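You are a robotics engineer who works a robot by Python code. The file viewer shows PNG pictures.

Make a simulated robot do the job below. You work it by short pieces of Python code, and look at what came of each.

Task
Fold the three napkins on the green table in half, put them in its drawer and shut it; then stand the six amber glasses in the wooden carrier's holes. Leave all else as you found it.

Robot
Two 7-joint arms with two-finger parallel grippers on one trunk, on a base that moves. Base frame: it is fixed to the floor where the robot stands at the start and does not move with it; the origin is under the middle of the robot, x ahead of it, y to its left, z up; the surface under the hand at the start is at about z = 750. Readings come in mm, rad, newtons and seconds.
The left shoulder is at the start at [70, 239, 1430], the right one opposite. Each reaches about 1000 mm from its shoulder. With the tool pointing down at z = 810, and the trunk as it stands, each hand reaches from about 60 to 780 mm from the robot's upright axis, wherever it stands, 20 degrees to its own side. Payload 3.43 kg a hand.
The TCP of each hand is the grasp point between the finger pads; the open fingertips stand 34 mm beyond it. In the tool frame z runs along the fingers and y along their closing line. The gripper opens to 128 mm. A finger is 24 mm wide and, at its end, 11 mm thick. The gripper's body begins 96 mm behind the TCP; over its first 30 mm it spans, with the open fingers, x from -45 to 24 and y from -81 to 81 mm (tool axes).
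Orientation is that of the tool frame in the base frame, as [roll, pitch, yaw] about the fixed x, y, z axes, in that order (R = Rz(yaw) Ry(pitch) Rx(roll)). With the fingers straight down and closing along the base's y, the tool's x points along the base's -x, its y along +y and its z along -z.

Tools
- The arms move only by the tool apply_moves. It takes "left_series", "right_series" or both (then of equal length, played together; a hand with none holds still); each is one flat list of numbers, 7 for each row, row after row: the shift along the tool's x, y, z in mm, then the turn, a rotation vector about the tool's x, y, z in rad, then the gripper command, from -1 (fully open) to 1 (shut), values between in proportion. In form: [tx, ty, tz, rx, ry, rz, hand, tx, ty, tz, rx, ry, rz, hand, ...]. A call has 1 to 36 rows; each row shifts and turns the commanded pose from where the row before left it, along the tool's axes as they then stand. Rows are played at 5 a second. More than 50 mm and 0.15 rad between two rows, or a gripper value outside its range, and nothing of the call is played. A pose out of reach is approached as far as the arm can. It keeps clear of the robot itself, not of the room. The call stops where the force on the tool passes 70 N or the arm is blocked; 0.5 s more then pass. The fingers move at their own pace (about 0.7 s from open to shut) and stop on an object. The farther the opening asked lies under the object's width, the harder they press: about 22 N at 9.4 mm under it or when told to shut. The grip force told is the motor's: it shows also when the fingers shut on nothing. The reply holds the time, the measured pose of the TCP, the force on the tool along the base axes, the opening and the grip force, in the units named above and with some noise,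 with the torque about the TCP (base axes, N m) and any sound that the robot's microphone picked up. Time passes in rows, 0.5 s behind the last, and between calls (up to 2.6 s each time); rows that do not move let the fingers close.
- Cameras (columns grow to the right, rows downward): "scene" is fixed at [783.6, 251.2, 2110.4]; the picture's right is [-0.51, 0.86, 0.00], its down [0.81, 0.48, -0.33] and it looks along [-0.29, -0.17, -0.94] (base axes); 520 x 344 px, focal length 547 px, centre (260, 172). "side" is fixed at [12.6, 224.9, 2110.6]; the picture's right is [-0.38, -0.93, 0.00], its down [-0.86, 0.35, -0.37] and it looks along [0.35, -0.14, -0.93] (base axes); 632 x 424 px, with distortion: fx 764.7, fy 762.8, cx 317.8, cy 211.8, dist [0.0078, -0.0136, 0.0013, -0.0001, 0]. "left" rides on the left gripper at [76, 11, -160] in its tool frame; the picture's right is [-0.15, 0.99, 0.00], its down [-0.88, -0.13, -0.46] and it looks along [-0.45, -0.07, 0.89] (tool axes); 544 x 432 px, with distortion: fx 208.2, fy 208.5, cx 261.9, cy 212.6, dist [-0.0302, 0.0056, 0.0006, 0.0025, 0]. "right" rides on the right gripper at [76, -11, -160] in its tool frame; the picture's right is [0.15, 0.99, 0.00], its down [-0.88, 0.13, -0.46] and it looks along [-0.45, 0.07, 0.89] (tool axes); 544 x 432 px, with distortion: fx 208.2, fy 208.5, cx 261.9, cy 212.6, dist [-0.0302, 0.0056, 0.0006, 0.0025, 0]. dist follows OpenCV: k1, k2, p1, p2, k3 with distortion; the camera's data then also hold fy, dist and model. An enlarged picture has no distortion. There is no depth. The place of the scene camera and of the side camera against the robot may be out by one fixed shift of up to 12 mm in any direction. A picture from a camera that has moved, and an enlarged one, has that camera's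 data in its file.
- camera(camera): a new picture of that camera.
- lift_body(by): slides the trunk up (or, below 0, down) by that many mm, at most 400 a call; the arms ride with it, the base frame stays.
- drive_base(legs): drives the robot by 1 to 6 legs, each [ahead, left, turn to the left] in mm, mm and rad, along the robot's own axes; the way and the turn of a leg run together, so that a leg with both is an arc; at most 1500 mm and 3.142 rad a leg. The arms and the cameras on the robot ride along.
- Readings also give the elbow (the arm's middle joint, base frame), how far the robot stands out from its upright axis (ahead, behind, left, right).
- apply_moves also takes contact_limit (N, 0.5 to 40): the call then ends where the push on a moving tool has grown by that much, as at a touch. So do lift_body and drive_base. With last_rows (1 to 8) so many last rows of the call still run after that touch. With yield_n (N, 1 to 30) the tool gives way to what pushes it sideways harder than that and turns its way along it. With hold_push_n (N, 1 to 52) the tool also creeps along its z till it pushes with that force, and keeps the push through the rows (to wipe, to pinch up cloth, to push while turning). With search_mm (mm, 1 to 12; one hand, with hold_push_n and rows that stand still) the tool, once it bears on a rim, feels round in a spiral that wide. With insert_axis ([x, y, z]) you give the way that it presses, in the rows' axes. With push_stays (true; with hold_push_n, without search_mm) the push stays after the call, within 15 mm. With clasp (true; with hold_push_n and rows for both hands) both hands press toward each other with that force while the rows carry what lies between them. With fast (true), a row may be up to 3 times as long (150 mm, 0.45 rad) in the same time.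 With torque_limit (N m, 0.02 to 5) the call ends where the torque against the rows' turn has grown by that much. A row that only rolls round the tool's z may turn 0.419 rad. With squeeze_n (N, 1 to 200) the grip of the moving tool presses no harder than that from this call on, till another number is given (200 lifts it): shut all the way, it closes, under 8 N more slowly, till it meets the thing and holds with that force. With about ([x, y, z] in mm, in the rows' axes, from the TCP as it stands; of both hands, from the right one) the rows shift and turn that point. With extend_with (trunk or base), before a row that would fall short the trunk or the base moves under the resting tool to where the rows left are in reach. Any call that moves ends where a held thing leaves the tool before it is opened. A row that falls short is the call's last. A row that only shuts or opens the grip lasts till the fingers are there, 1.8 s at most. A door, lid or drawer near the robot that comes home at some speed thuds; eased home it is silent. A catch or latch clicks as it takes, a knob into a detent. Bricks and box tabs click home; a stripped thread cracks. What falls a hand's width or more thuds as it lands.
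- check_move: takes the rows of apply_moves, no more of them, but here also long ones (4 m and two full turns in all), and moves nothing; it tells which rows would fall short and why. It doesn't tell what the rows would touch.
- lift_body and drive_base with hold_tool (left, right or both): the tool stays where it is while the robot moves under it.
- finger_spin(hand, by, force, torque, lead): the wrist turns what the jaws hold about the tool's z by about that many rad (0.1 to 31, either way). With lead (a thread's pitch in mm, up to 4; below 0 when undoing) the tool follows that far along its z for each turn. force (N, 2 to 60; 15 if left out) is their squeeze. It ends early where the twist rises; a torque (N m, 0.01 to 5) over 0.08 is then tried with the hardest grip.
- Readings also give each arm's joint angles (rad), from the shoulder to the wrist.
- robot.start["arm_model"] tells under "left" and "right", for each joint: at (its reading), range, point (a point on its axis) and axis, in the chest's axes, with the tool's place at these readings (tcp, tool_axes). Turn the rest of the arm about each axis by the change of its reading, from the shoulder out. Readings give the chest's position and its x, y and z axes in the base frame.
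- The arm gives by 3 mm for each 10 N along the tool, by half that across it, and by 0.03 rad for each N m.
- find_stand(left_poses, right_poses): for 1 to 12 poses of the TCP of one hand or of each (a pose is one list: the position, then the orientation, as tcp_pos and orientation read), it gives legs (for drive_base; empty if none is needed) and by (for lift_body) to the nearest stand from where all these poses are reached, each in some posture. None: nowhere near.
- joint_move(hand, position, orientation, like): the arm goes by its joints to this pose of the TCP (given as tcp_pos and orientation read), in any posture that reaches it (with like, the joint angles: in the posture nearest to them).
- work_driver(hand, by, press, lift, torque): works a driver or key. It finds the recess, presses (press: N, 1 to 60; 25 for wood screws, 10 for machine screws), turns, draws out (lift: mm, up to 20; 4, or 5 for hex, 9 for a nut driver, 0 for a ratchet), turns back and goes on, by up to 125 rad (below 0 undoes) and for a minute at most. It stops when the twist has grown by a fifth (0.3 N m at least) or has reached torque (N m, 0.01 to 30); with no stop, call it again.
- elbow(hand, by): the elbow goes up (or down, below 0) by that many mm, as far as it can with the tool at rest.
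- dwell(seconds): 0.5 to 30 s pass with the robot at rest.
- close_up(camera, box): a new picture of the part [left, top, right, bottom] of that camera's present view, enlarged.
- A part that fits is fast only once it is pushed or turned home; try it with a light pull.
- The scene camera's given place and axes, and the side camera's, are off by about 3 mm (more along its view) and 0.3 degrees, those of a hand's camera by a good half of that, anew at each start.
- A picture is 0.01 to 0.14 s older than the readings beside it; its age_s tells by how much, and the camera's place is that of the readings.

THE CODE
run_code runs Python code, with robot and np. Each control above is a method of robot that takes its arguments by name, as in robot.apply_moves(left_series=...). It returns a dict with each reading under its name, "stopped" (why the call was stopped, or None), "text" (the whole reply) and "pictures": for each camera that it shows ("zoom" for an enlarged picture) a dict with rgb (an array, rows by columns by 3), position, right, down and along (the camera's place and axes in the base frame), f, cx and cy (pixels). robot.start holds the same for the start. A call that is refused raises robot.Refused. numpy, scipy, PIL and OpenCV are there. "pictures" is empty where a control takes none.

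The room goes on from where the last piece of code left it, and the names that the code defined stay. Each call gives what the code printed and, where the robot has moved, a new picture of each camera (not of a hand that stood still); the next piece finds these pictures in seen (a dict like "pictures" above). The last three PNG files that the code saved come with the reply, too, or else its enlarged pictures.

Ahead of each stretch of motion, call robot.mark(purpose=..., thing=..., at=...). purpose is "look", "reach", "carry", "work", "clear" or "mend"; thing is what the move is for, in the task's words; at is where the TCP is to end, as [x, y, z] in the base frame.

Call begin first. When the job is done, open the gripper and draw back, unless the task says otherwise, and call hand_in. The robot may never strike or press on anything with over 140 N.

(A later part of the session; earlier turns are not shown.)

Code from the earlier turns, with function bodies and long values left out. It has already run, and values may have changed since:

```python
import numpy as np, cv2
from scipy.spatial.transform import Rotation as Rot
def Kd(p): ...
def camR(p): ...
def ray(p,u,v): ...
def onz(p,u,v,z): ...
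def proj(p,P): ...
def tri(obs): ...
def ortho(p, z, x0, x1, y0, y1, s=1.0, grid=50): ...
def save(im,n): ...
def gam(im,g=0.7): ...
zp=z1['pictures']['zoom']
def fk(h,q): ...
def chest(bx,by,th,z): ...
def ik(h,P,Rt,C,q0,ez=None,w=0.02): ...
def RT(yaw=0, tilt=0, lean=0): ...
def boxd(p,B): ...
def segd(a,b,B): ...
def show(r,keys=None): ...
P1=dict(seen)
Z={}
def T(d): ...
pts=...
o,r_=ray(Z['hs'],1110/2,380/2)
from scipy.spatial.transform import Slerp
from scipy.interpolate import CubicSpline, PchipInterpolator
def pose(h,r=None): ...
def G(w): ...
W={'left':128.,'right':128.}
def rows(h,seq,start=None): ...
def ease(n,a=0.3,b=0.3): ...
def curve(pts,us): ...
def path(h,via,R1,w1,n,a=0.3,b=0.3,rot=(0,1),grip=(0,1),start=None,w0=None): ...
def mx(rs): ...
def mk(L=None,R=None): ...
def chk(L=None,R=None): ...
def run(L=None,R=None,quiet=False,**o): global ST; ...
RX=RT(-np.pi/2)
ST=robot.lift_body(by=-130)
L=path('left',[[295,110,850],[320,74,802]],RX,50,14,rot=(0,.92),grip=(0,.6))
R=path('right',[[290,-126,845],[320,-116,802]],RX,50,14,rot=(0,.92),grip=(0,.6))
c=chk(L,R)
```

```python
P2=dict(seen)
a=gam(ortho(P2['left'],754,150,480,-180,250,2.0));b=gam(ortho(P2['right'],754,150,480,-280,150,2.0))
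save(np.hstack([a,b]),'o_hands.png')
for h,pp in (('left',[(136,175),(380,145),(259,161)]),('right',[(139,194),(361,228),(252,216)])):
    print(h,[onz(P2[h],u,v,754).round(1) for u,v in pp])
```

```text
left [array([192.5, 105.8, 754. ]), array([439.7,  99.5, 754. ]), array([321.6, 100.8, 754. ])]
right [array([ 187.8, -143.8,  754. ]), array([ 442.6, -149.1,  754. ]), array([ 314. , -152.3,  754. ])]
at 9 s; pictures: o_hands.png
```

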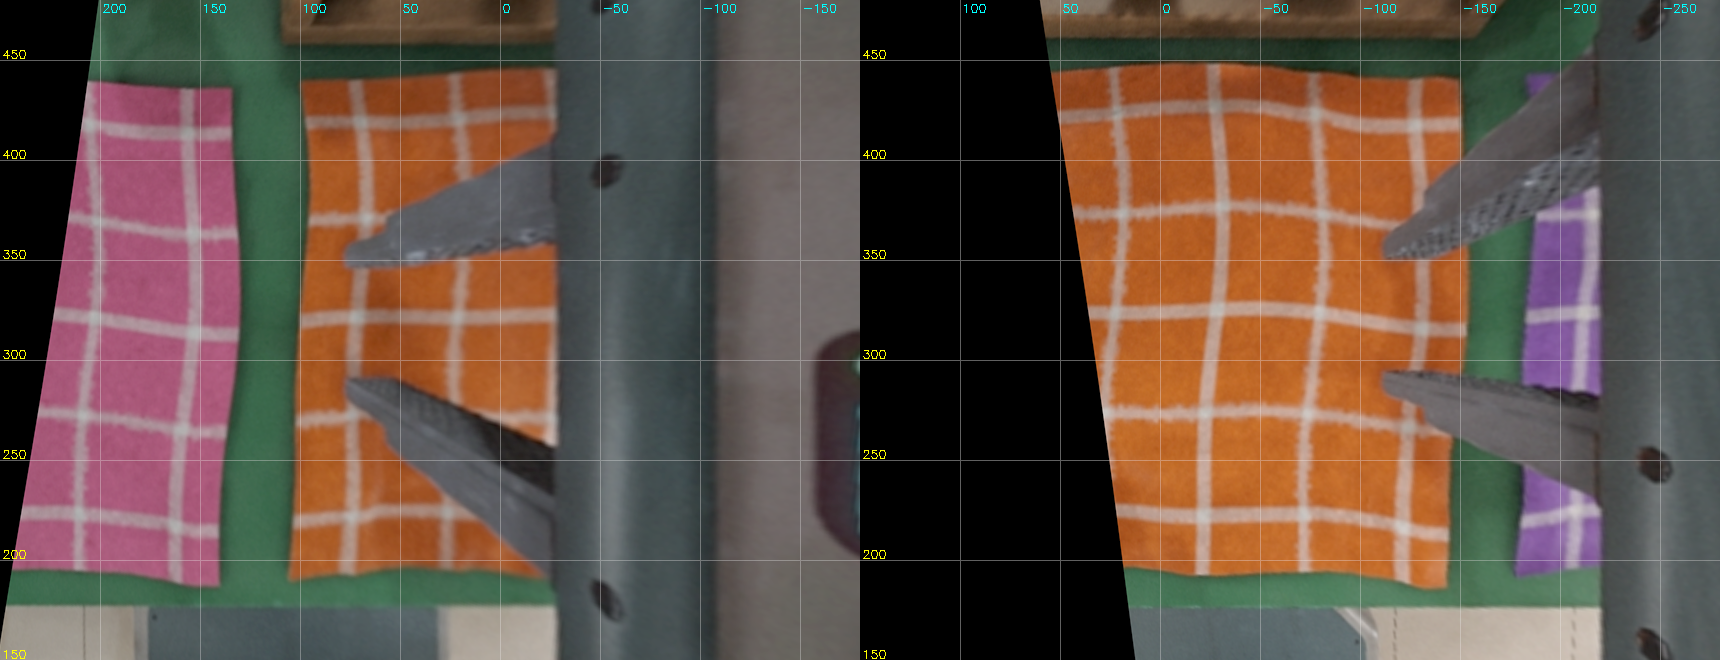

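```python
def pinch(PL,PR,Rm,w0,nstill=7,nclose=9,push=7):
    out={}
    for h,P in(('left',PL),('right',PR)):
        if P is None: out[h]=None;continue
        Rr=Rm[h] if isinstance(Rm,dict) else Rm
        P=np.array(P,float)
        out[h]=[(P,Rr,w0)]*nstill+[(P,Rr,w0*(1-(i+1)/nclose)) for i in range(nclose)]+[(P,Rr,0)]*2
    return run(out['left'],out['right'],hold_push_n=push)
robot.mark(purpose='work',thing='orange napkin',at=[318.5,74,786])
r=pinch([318.5,74,796],[316.5,-116,796],RX,50)
```

```text
stopped: None
left tcp [318.3, 74.1, 785.4] ori [3.136, -0.003, 1.572] F [0.1, 1.1, 6.5] open 1.9 grip 22.0 elb [126.0, 348.0, 1085.0] q [1.018, 0.325, -1.429, 1.391, 1.054, -1.435, -0.511]
right tcp [317.0, -115.0, 785.3] ori [3.142, 0.002, 1.571] F [-1.6, 0.5, 6.4] open 7.2 grip 2.4 elb [119.0, -383.0, 1088.0] q [1.005, 0.422, -1.414, 1.449, -2.075, 1.426, -0.539]
base [-294.5, 2.2, 0.011] chest [-293.8, -1.1, 1299.4] t 19.4
["left joints allow a turn about the tool's z of: [2.618, -4.189]", "right joints allow a turn about the tool's z of: [4.014, -2.443]"]
at 19 s; pictures: scene, right, left, side
```

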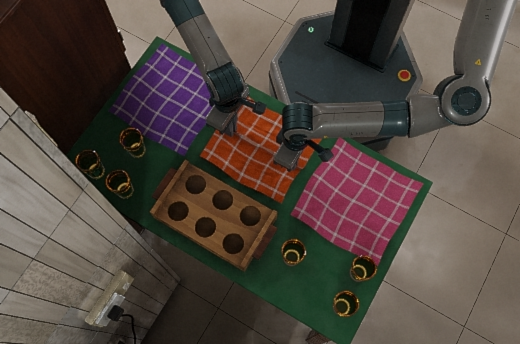

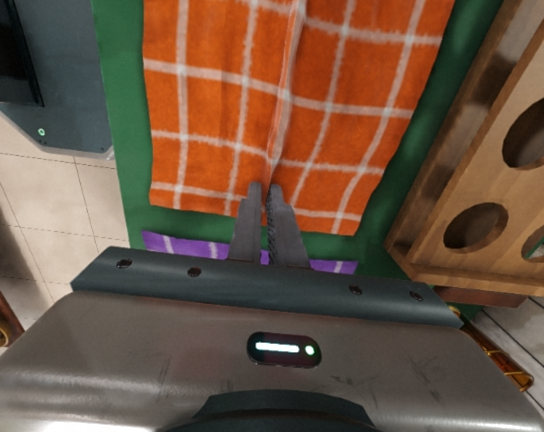

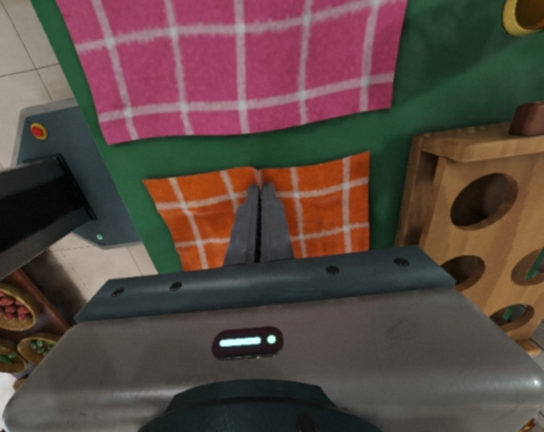

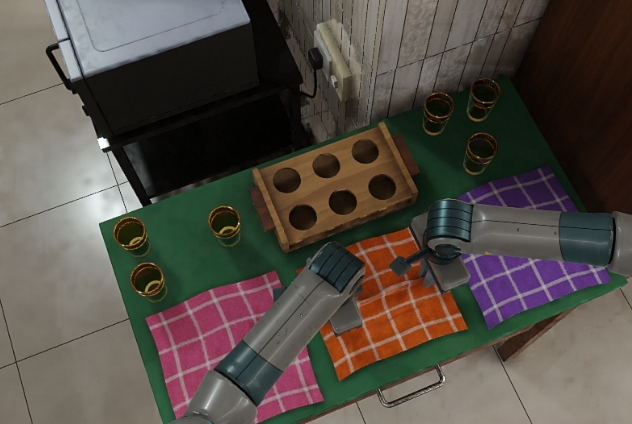

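```python
def zoom(cam,box,name=None,k=1.6,g=0.7):
    r=robot.close_up(camera=cam,box=box);p=r['pictures']['zoom']
    im=cv2.resize(gam(p['rgb'],g),None,fx=k,fy=k,interpolation=cv2.INTER_CUBIC)
    if name: save(im,name+'.png')
    return p,im
def side_by(ims,name):
    H=max(i.shape[0] for i in ims);out=np.zeros((H,sum(i.shape[1] for i in ims),3),np.uint8);x=0
    for i in ims: out[:i.shape[0],x:x+i.shape[1]]=i;x+=i.shape[1]
    save(out,name+'.png')
r=robot.camera(camera='right');print(r['text'])
_,a=zoom('right',[200,120,330,250]);_,b=zoom('left',[195,130,325,250]);side_by([a,b],'pin')
_=zoom('side',[280,200,490,400],'sd')
```

```text
taken
at 19 s; pictures: pin.png, sd.png
```

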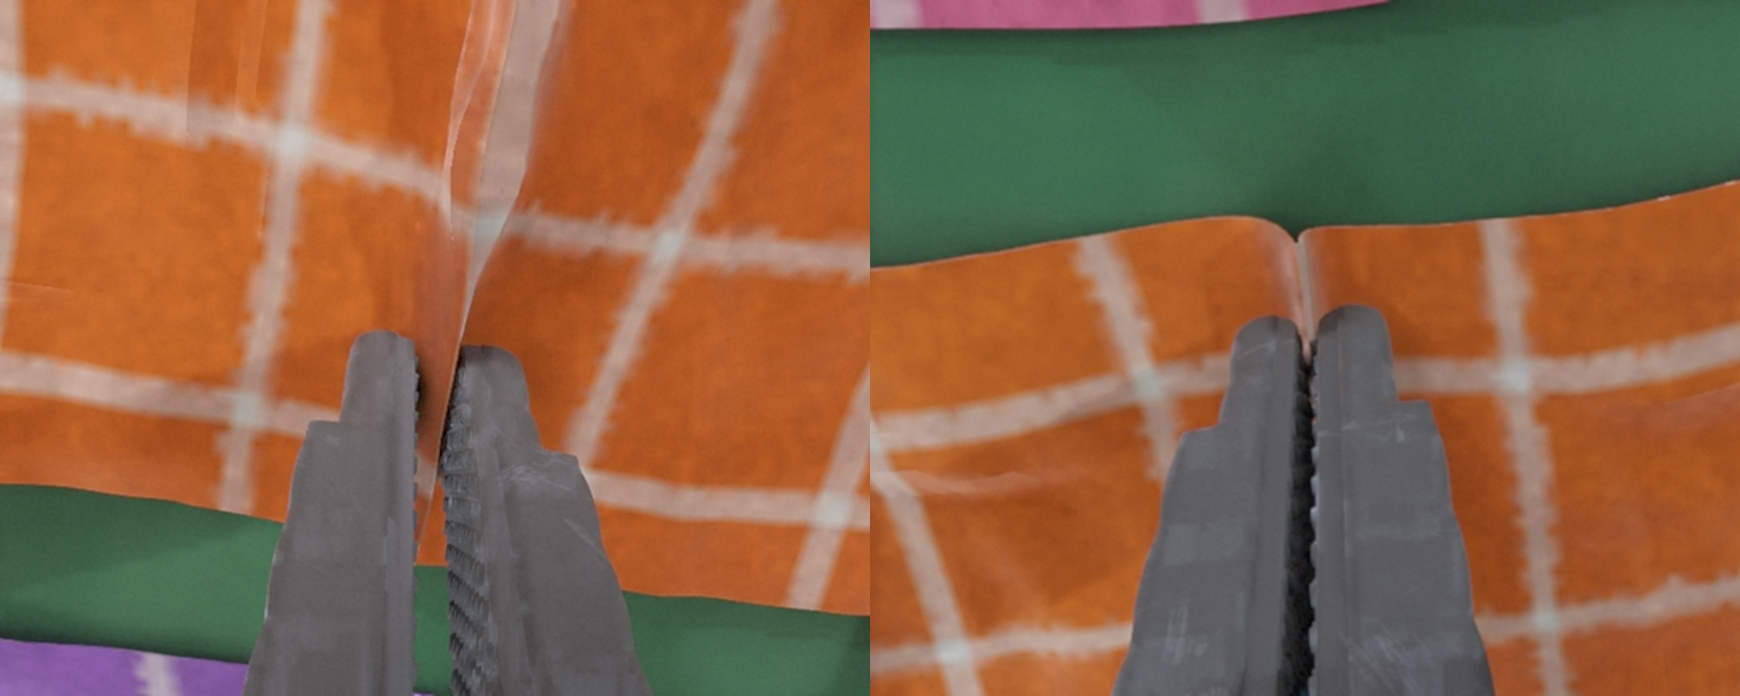

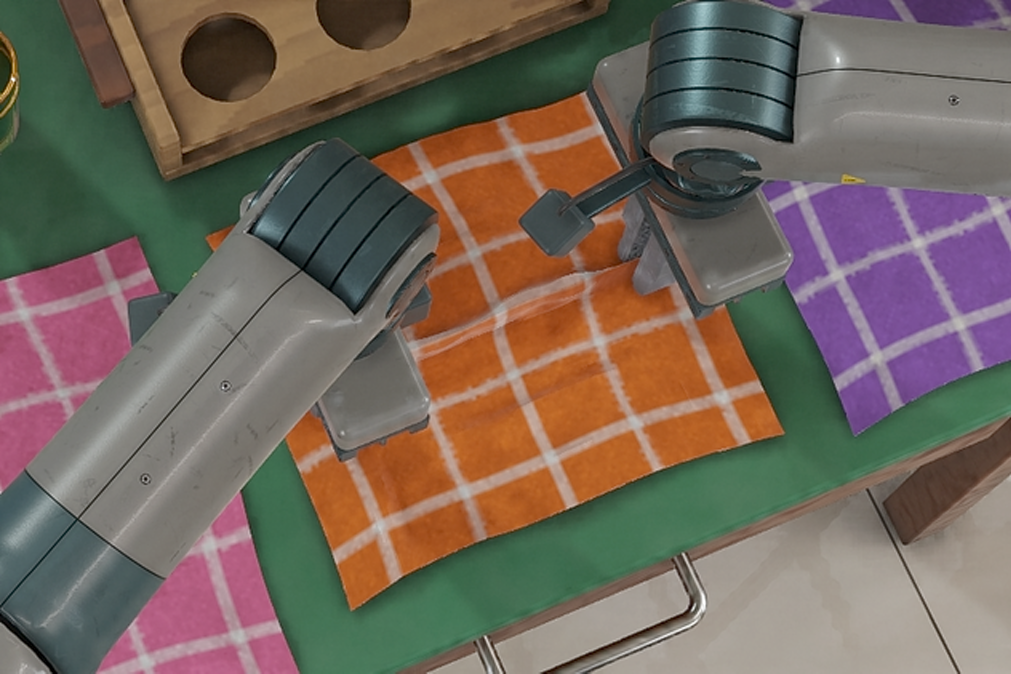

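```python
robot.mark(purpose='work',thing='orange napkin',at=[345,74,925])
pl,_=pose('left');pr,_=pose('right')
L=[(pl,RX,0)]+path('left',[[322,74,860],[350,74,925]],RX,0,9)
R=[(pr,RX,0)]+path('right',[[321,-115,860],[350,-115,925]],RX,0,9)
r=run(L,R)
```

```text
stopped: None
left tcp [350.7, 73.9, 921.5] ori [-3.14, 0.0, 1.573] F [0.9, -0.3, -0.1] open 1.9 grip 21.9 elb [156.0, 354.0, 1151.0] q [1.185, 0.337, -1.328, 1.47, 1.194, -1.635, -0.501]
right tcp [349.0, -115.5, 921.5] ori [-3.14, 0.002, 1.571] F [-0.3, 0.3, -0.8] open 1.9 grip 19.2 elb [150.0, -392.0, 1157.0] q [1.187, 0.443, -1.339, 1.532, -1.922, 1.616, -0.522]
base [-294.5, 2.2, 0.011] chest [-291.8, -1.2, 1299.3] t 21.9
["left joints allow a turn about the tool's z of: [2.443, -3.665]", "right joints allow a turn about the tool's z of: [3.665, -2.443]"]
at 22 s; pictures: scene, right, left, side
```

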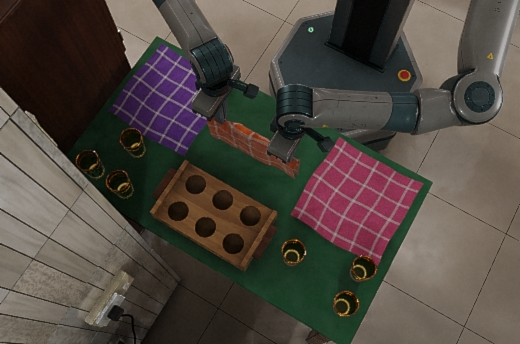

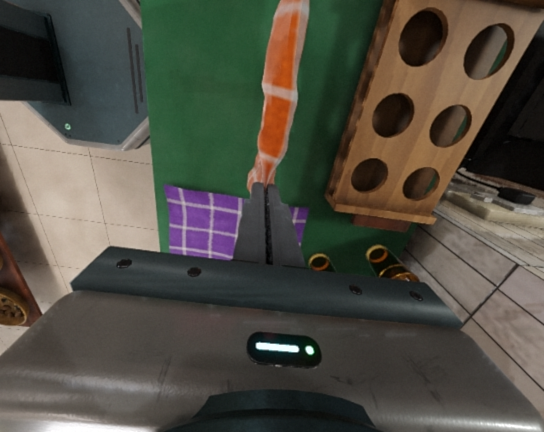

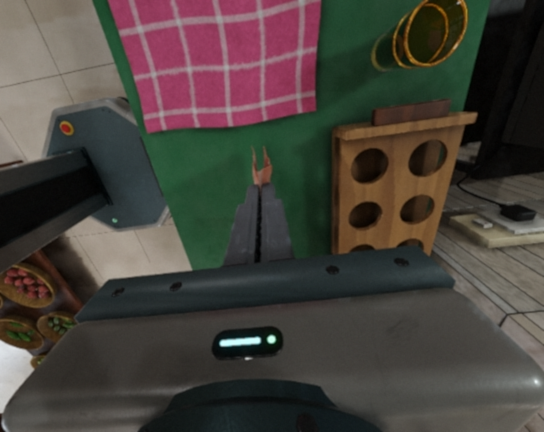

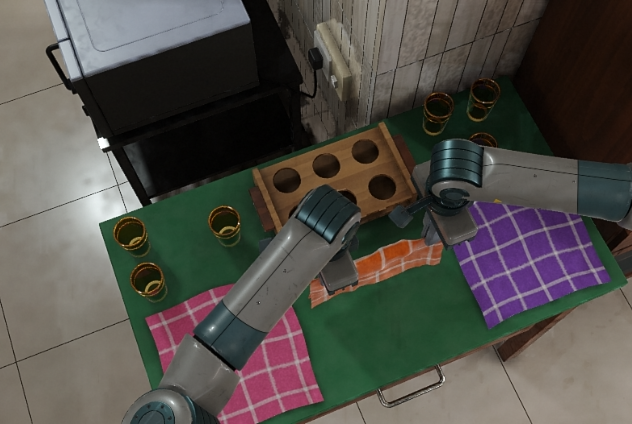

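```python
_,a=zoom('right',[170,0,370,220]);pz,b=zoom('left',[215,125,305,215]);side_by([a,b],'pin')
_,a=zoom('side',[290,205,470,325],k=1.5);_,b=zoom('scene',[190,100,320,190],k=1.5);side_by([a,b],'sd')
```

```text
at 23 s; pictures: pin.png, sd.png
```

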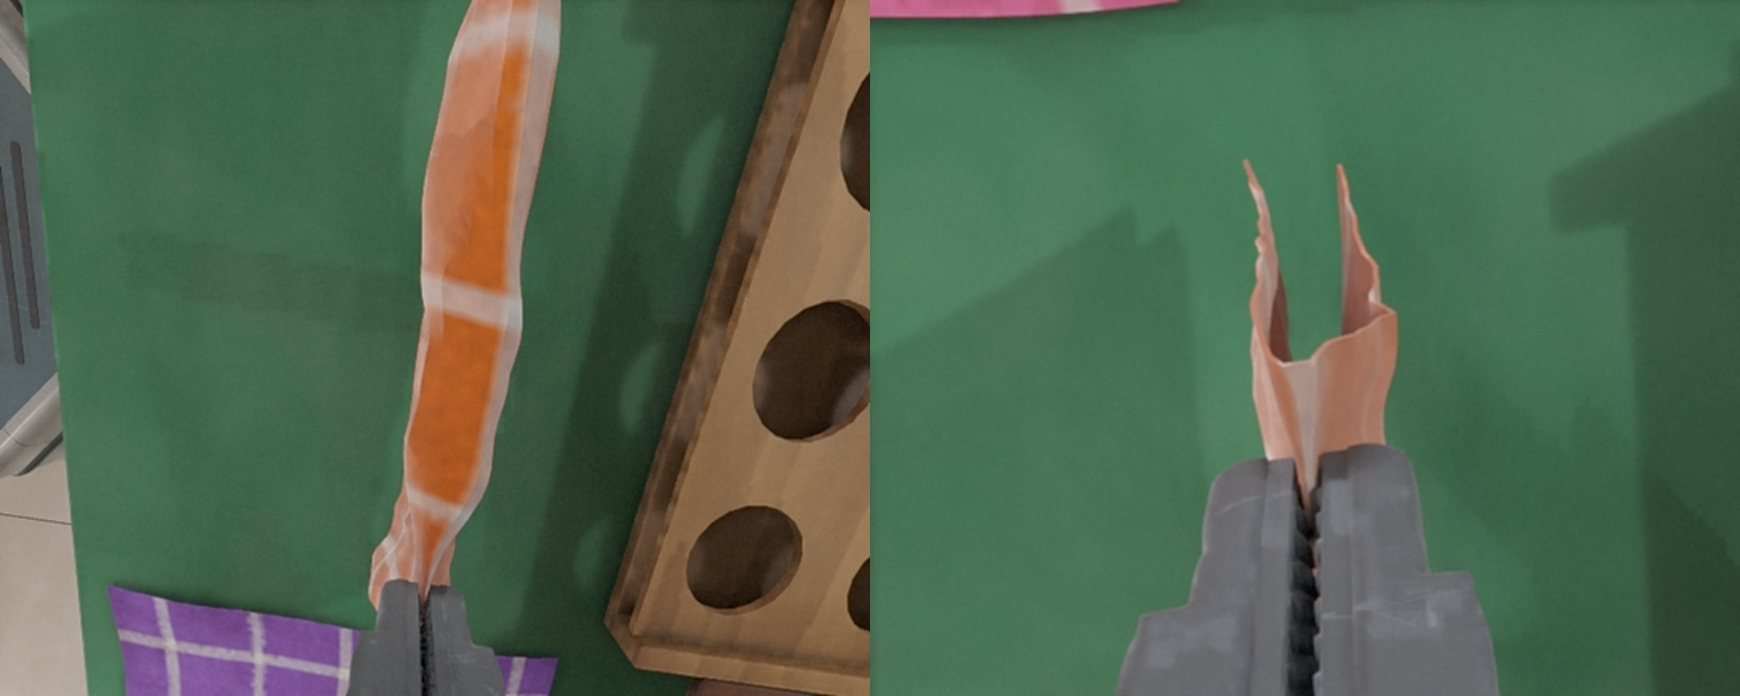

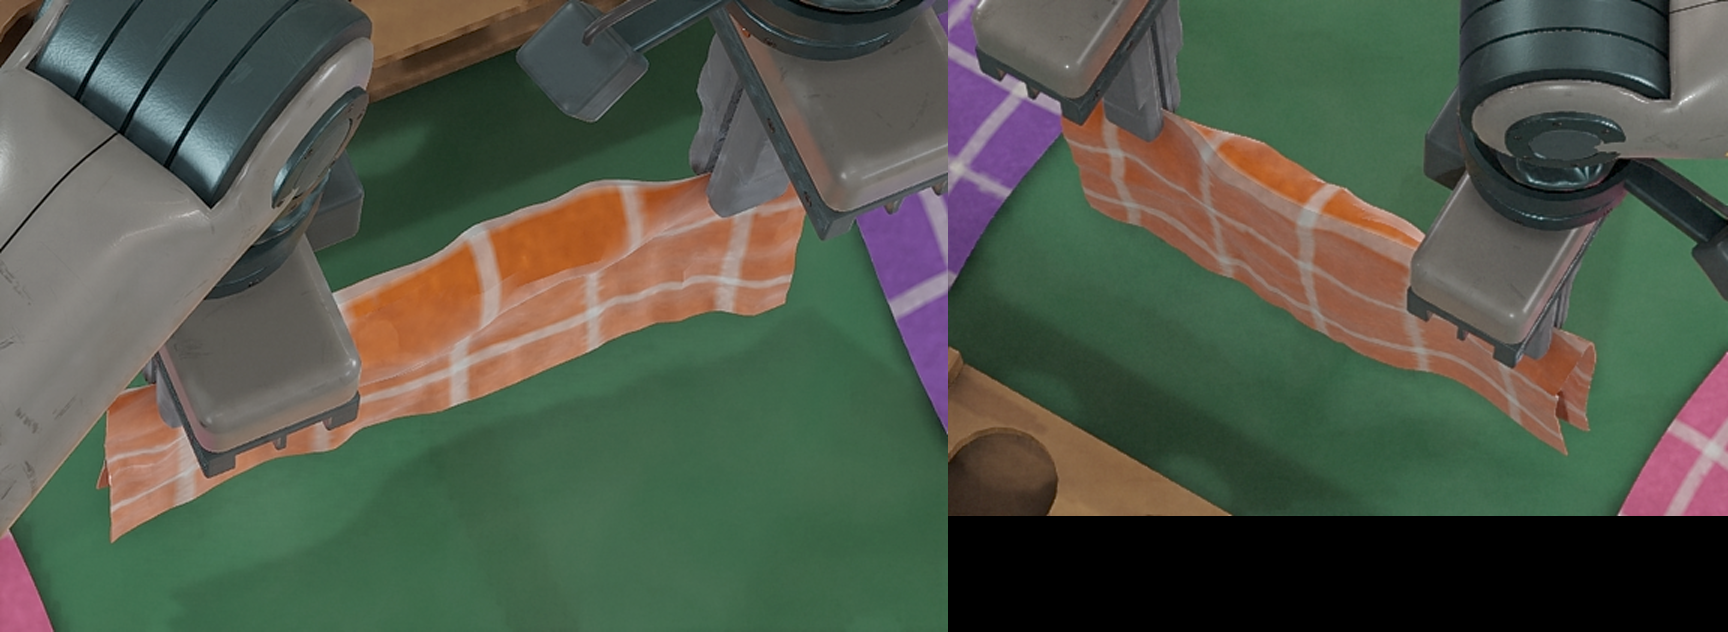

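```python
robot.mark(purpose='work',thing='orange napkin',at=[215,74,792])
prof=[(333,900),(298,861),(255,819),(215,792)]
L=path('left',[[x,74,z] for x,z in prof],RX,0,13,a=.2,b=.25)
R=path('right',[[x,-115.5,z] for x,z in prof],RX,0,13,a=.2,b=.25)
r=run(L,R)
_,a=zoom('right',[170,0,470,260]);pz,b=zoom('left',[215,110,405,280]);side_by([a,b],'pin')
_,a=zoom('side',[290,230,490,400],k=1.5);_,b=zoom('scene',[195,70,345,190],k=1.5);side_by([a,b],'sd')
```

```text
stopped: None
left tcp [215.1, 74.2, 792.3] ori [-3.136, 0.004, 1.573] F [0.6, 0.4, 0.6] open 1.9 grip 21.5 elb [96.0, 391.0, 1065.0] q [0.937, 0.429, -1.452, 1.756, 0.983, -1.52, -0.271]
right tcp [215.7, -115.9, 791.5] ori [3.136, -0.002, 1.571] F [0.3, 0.2, 0.0] open 1.9 grip 18.4 elb [88.0, -428.0, 1075.0] q [0.935, 0.536, -1.457, 1.812, -2.159, 1.484, -0.293]
base [-294.5, 2.2, 0.011] chest [-292.8, -1.2, 1300.3] t 26.4
["left joints allow a turn about the tool's z of: [2.967, -3.84]", "right joints allow a turn about the tool's z of: [3.84, -2.967]"]
at 26 s; pictures: scene, right, left, side, pin.png, sd.png
```

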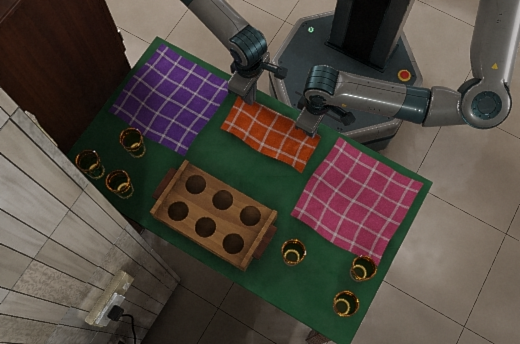

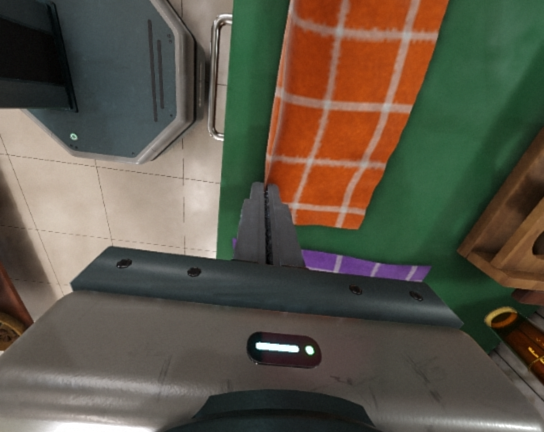

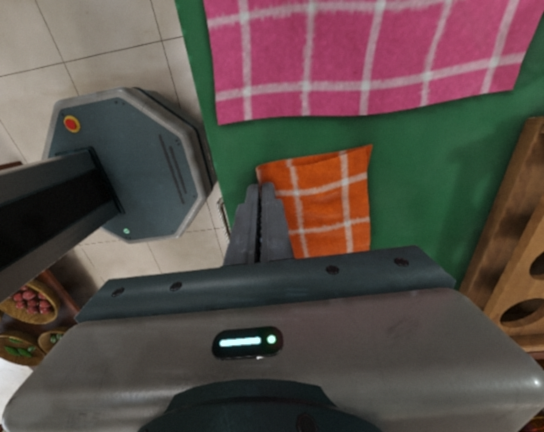

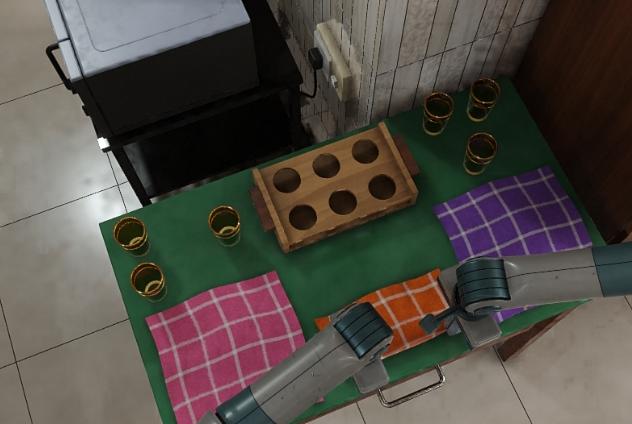

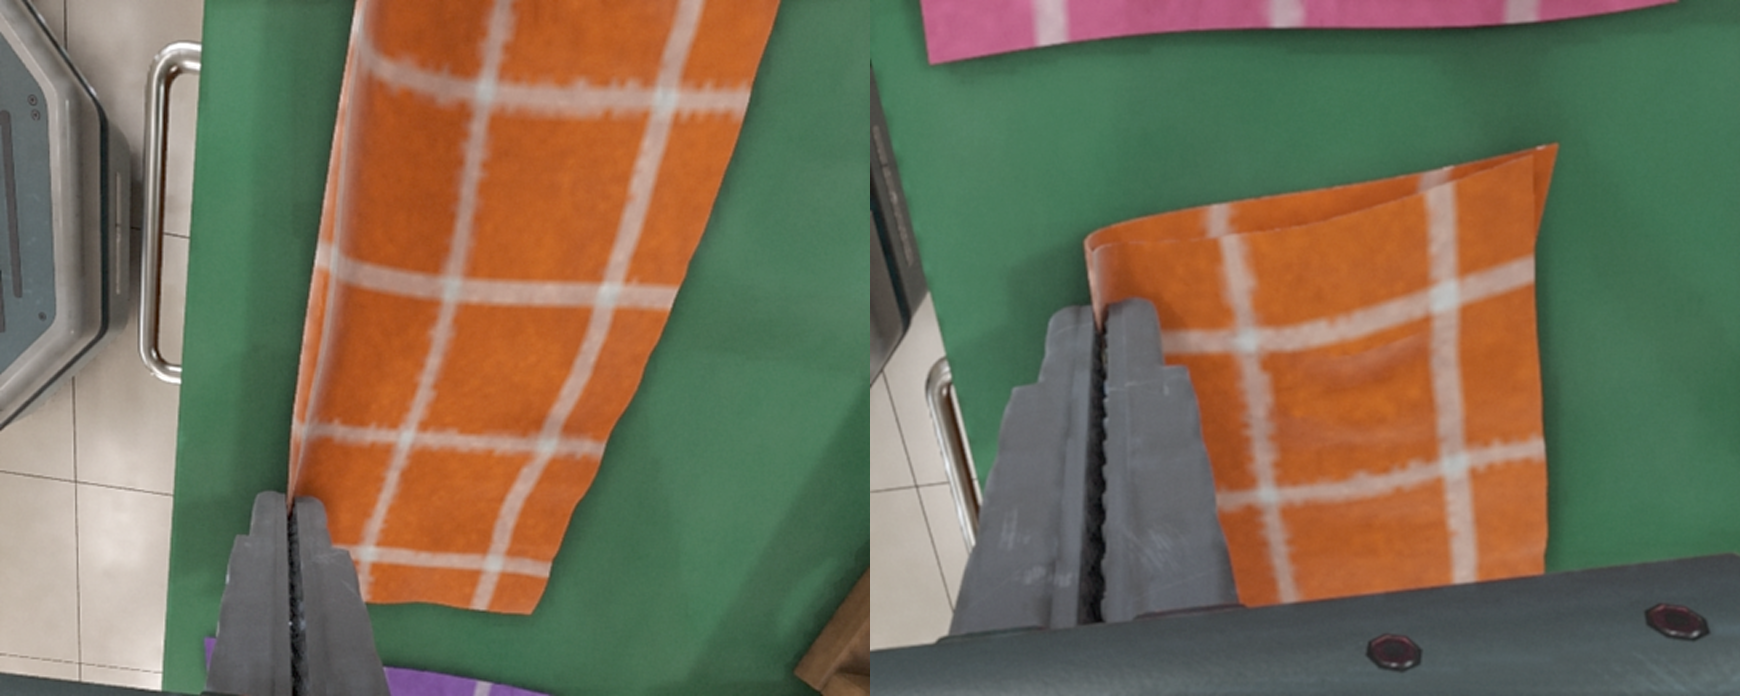

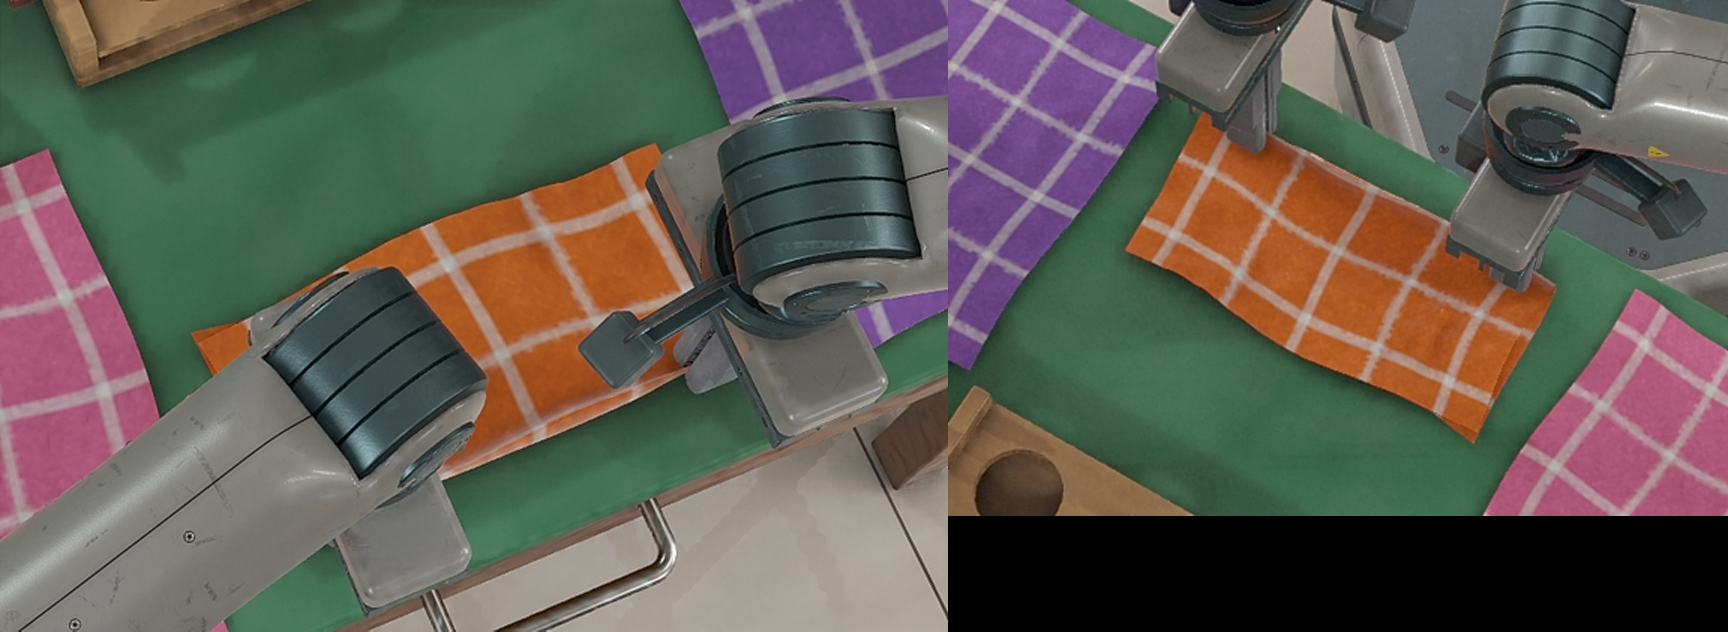

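```python
def release(yl,yr,x,z,top):
    pr=[(x-10,z,22),(x-22,z+1,46),(x-28,z+3,50),(x-35,z+8,50),(x-38,z+22,50)]
    return [([a,yl,b],RX,w) for a,b,w in pr],[([a,yr,b],RX,w) for a,b,w in pr]
robot.mark(purpose='clear',thing='orange napkin',at=[190,100,850])
L,R=release(74,-115.5,215,792,850)
L+=[([180,82,835],RX,50),([190,100,850],RX,50)];R+=[([180,-107.5,835],RX,50),([190,-89.5,850],RX,50)]
r=run(L,R)
_,a=zoom('right',[170,0,470,260]);pz,b=zoom('left',[215,110,405,280]);side_by([a,b],'pin')
_,a=zoom('side',[290,230,490,400],k=1.5);_,b=zoom('scene',[195,70,345,190],k=1.5);side_by([a,b],'sd')
```

```text
stopped: None
left tcp [189.3, 100.4, 850.1] ori [3.136, -0.004, 1.566] F [0.6, -0.2, 0.5] open 50.5 grip 0.1 elb [96.0, 426.0, 1091.0] q [0.99, 0.518, -1.431, 1.963, 1.037, -1.614, -0.185]
right tcp [190.1, -89.1, 850.2] ori [-3.14, 0.002, 1.571] F [0.1, 0.2, -0.6] open 49.8 grip 0.1 elb [104.0, -417.0, 1089.0] q [0.988, 0.508, -1.428, 1.957, -2.098, 1.618, -0.162]
base [-294.5, 2.2, 0.011] chest [-292.8, -0.8, 1299.9] t 28.3
["left joints allow a turn about the tool's z of: [2.967, -3.491]", "right joints allow a turn about the tool's z of: [3.491, -2.967]"]
at 28 s; pictures: scene, right, left, side, pin.png, sd.png
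```

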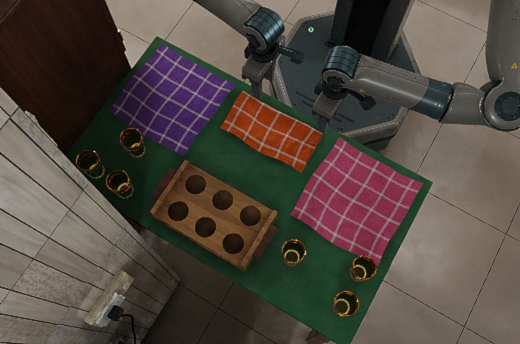

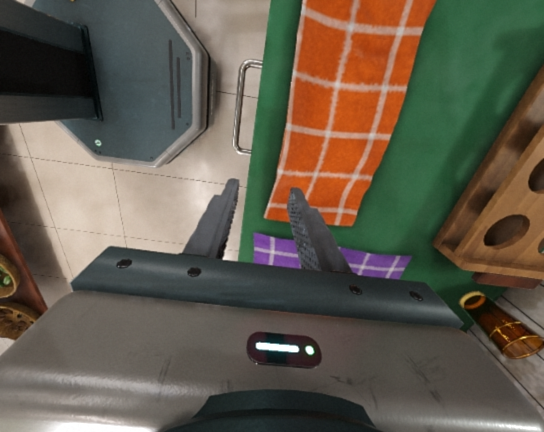

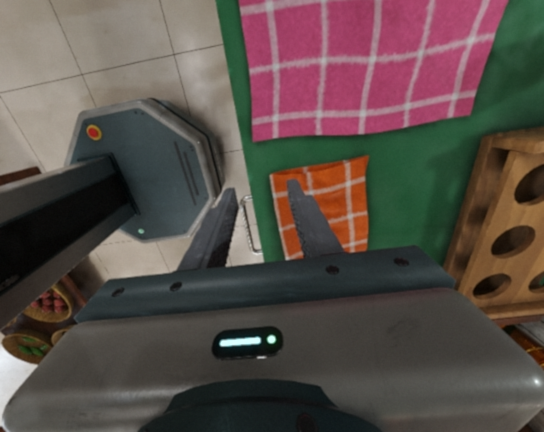

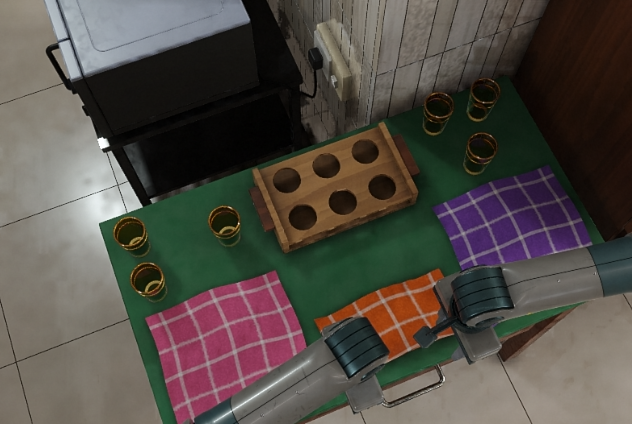

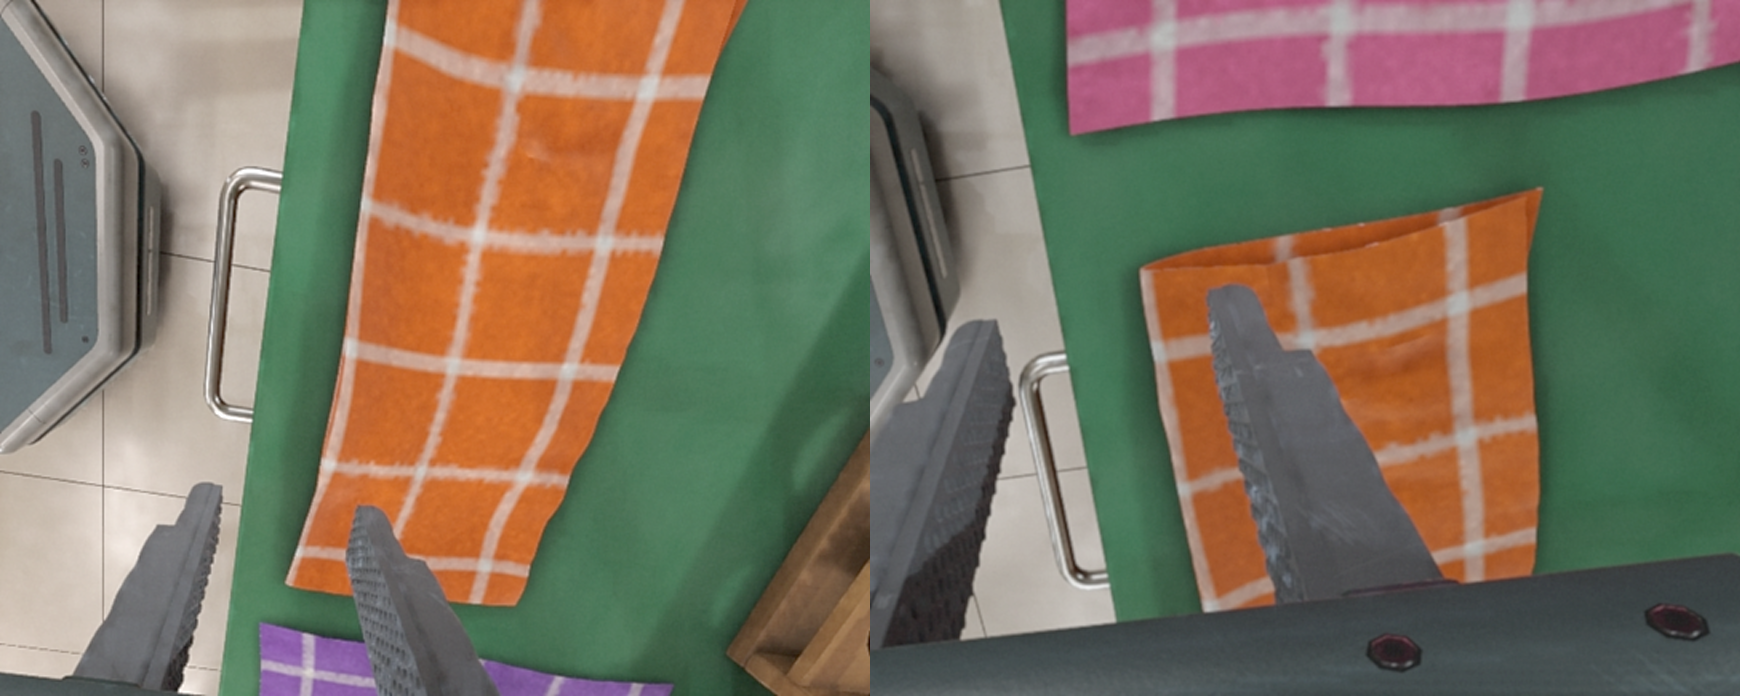

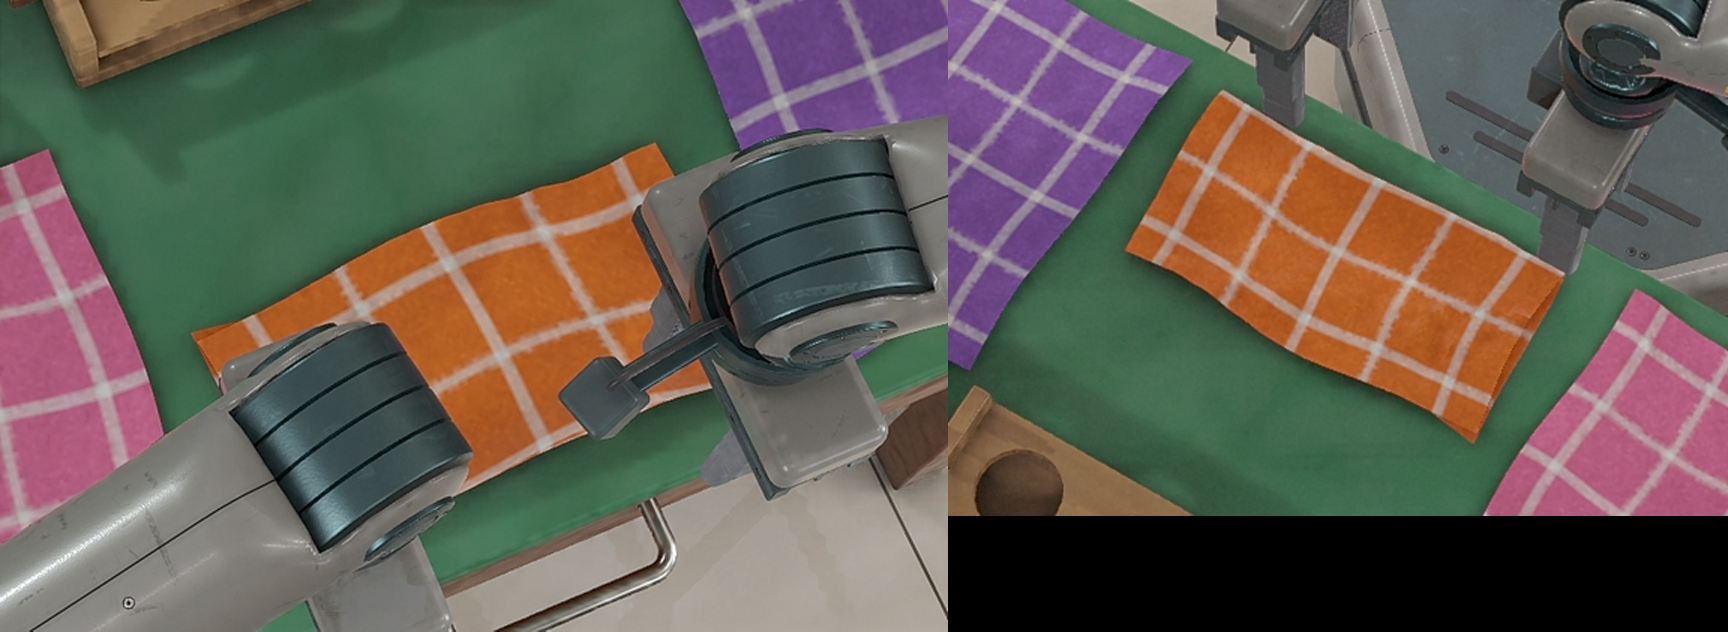

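```python
P3=dict(seen)
print([onz(P3['left'],u,v,754).round(1) for u,v in [(252,141),(473,114),(366,134)]])
yl,yr=361,171
L=path('left',[[270,270,850],[318,yl,800]],RX,50,10)
R=path('right',[[270,80,850],[316.5,yr,800]],RX,50,10)
ext=[(318,785),(322,860),(350,922),(298,861),(215,792),(178,814),(185,850)]
c=chk(L+[([x,yl,z],RX,50) for x,z in ext],R+[([x,yr,z],RX,50) for x,z in ext])
```

```text
[array([184.8, 141.3, 754. ]), array([438.8, 134.4, 754. ]), array([318.1, 129.5, 754. ])]
{'left_series': (np.float64(107.9), np.float64(0.001), 17), 'right_series': (np.float64(107.9), np.float64(0.0), 17)}
every row is in reach
at 28 s; pictures: scene, side
```

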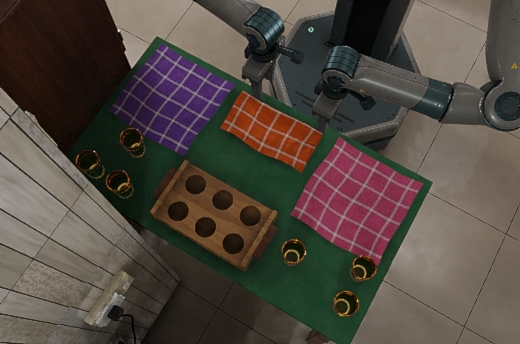

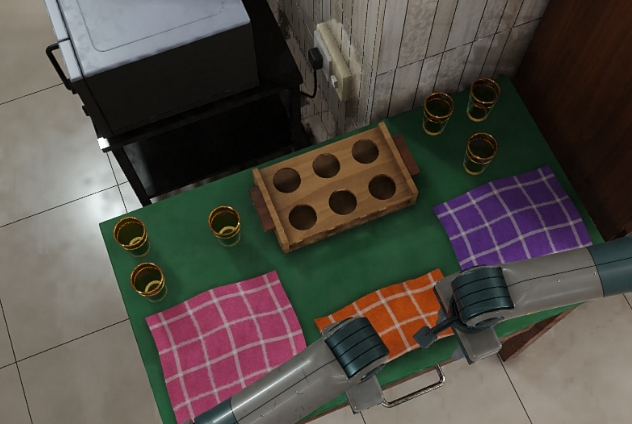

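```python
robot.mark(purpose='reach',thing='pink napkin',at=[318,yl,797])
L=path('left',[[270,270,850],[318,yl,797]],RX,50,11,a=.2)
R=path('right',[[270,80,850],[316,yr,797]],RX,50,11,a=.2)
r=run(L,R)
robot.mark(purpose='work',thing='pink napkin',at=[318,yl,786])
r=pinch([318,yl,793],[316,yr,793],RX,50,nstill=4,nclose=6)
_,a=zoom('right',[120,0,440,260]);pz,b=zoom('left',[120,100,400,290]);side_by([a,b],'pin')
```

```text
stopped: None
left tcp [317.8, 360.7, 796.4] ori [-3.14, -0.002, 1.574] F [-0.1, -0.1, -0.2] open 50.5 grip 0.0 elb [37.0, 529.0, 1130.0] q [0.983, 0.808, -1.342, 1.461, 1.187, -1.326, -0.922]
right tcp [316.0, 170.8, 797.4] ori [3.142, 0.002, 1.571] F [-0.2, 0.4, 0.0] open 49.8 grip 0.0 elb [135.0, -111.0, 1106.0] q [1.07, -0.222, -1.461, 0.848, -2.087, 1.408, -0.478]
base [-294.5, 2.2, 0.011] chest [-292.3, 1.6, 1299.9] t 32.0
["left joints allow a turn about the tool's z of: [2.094, -5.236]", "right joints allow a turn about the tool's z of: [3.665, -2.443]"]
stopped: None
left tcp [318.2, 360.8, 785.5] ori [3.138, 0.003, 1.567] F [1.0, 0.6, 5.4] open 2.3 grip 12.3 elb [37.0, 525.0, 1123.0] q [0.967, 0.798, -1.34, 1.435, 1.18, -1.304, -0.941]
right tcp [315.1, 172.5, 785.2] ori [-3.14, 0.002, 1.574] F [-2.5, -0.9, 7.8] open 2.3 grip 11.5 elb [130.0, -103.0, 1103.0] q [1.058, -0.243, -1.471, 0.794, -2.087, 1.381, -0.504]
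base [-294.5, 2.2, 0.011] chest [-294.1, 1.3, 1300.0] t 40.4
["left joints allow a turn about the tool's z of: [2.094, -5.236]", "right joints allow a turn about the tool's z of: [3.665, -2.443]"]
at 40 s; pictures: scene, right, left, side, pin.png
```

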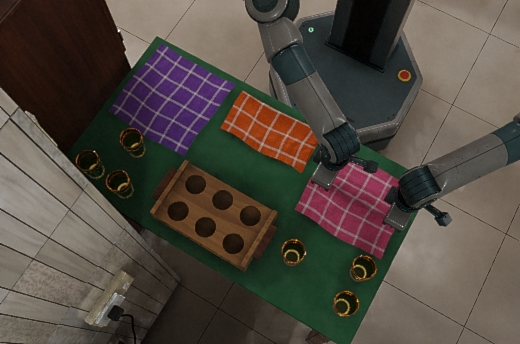

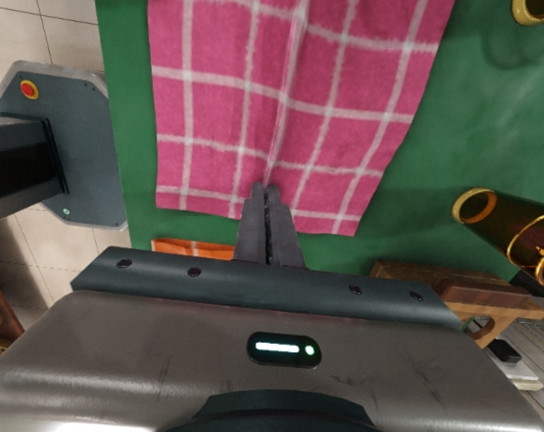

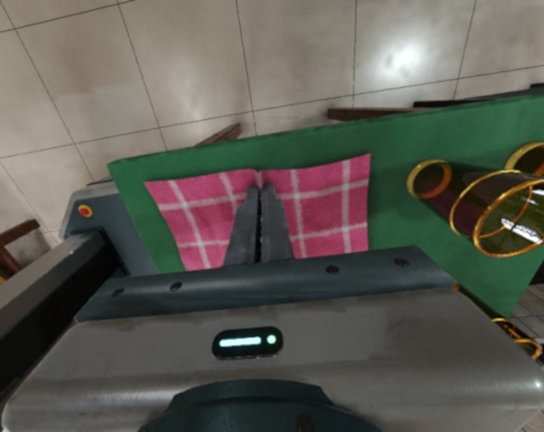

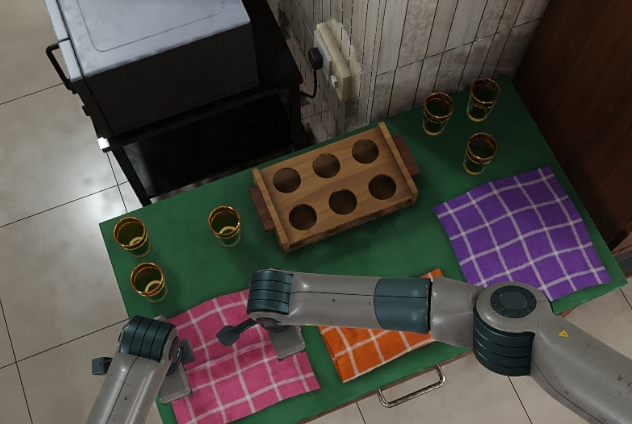

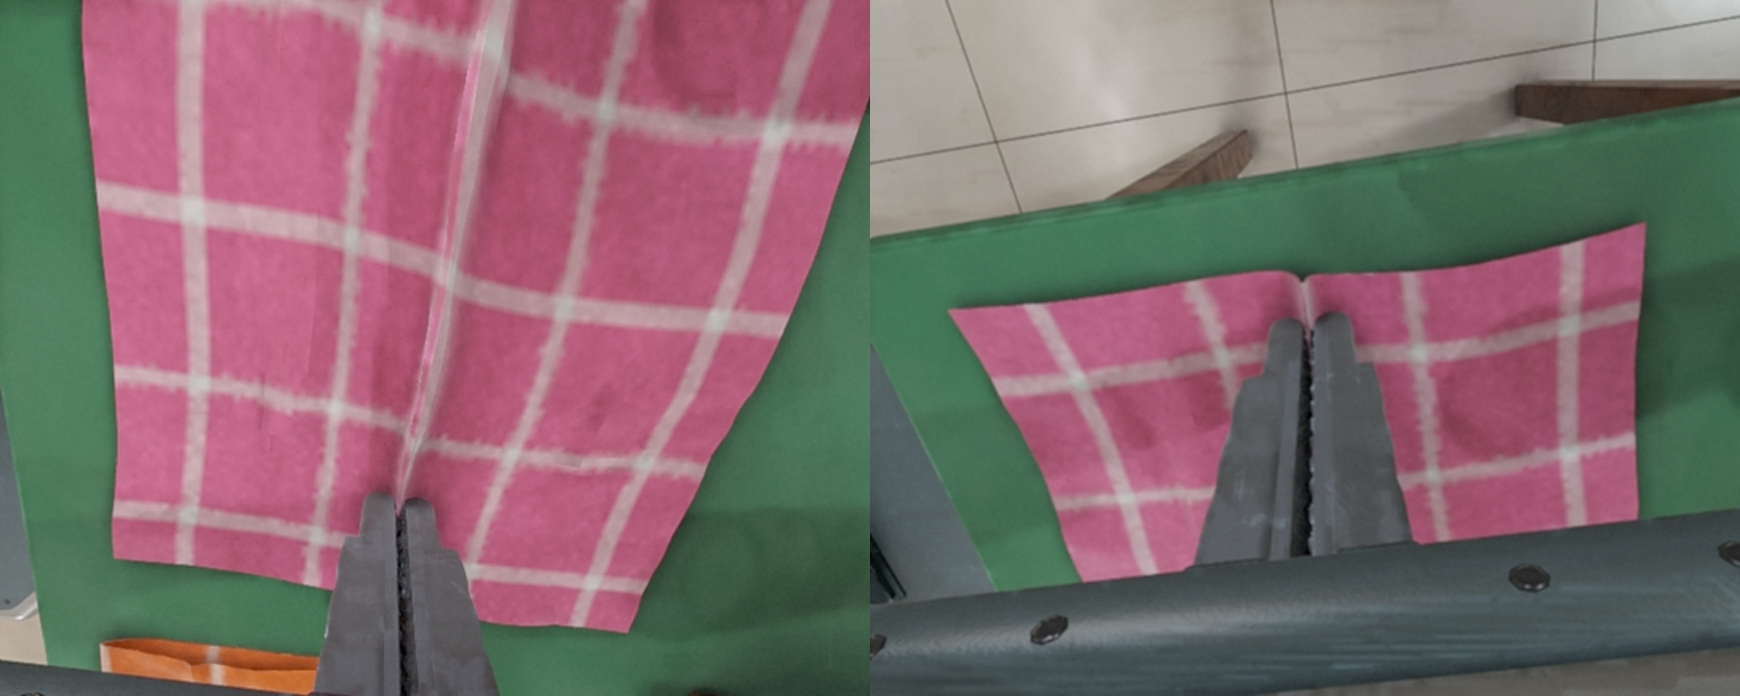

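```python
def foldseq(h,y,Rm=None,xe=215):
    Rm=RX if Rm is None else Rm
    p,_=pose(h)
    A=path(h,[[xe+107,y,860],[xe+135,y,924]],Rm,0,9,w0=0)
    B=path(h,[[x-215+xe,y,z] for x,z in prof],Rm,0,13,a=.2,b=.25,start=(A[-1][0],Rm),w0=0)
    return A+[A[-1]]+B
robot.mark(purpose='work',thing='pink napkin',at=[215,yl,792])
r=run(foldseq('left',361),foldseq('right',172))
_,a=zoom('right',[170,0,470,260]);pz,b=zoom('left',[215,110,405,280]);side_by([a,b],'pin')
_=zoom('scene',[290,130,440,250],'sd',k=1.5)
```

```text
stopped: None
left tcp [214.7, 360.8, 789.8] ori [-3.14, 0.0, 1.569] F [0.6, -0.6, 0.7] open 2.3 grip 12.5 elb [-25.0, 577.0, 1132.0] q [0.862, 0.974, -1.347, 1.799, 1.098, -1.304, -0.737]
right tcp [215.5, 171.2, 789.0] ori [3.138, -0.007, 1.569] F [0.6, 1.4, 0.2] open 2.3 grip 11.8 elb [128.0, -157.0, 1071.0] q [0.993, -0.11, -1.536, 1.271, -2.154, 1.485, -0.168]
base [-294.5, 2.2, 0.011] chest [-293.1, 1.8, 1299.9] t 45.4
["left joints allow a turn about the tool's z of: [2.269, -4.363]", "right joints allow a turn about the tool's z of: [2.967, -2.967]"]
at 45 s; pictures: scene, right, left, side, pin.png, sd.png
```

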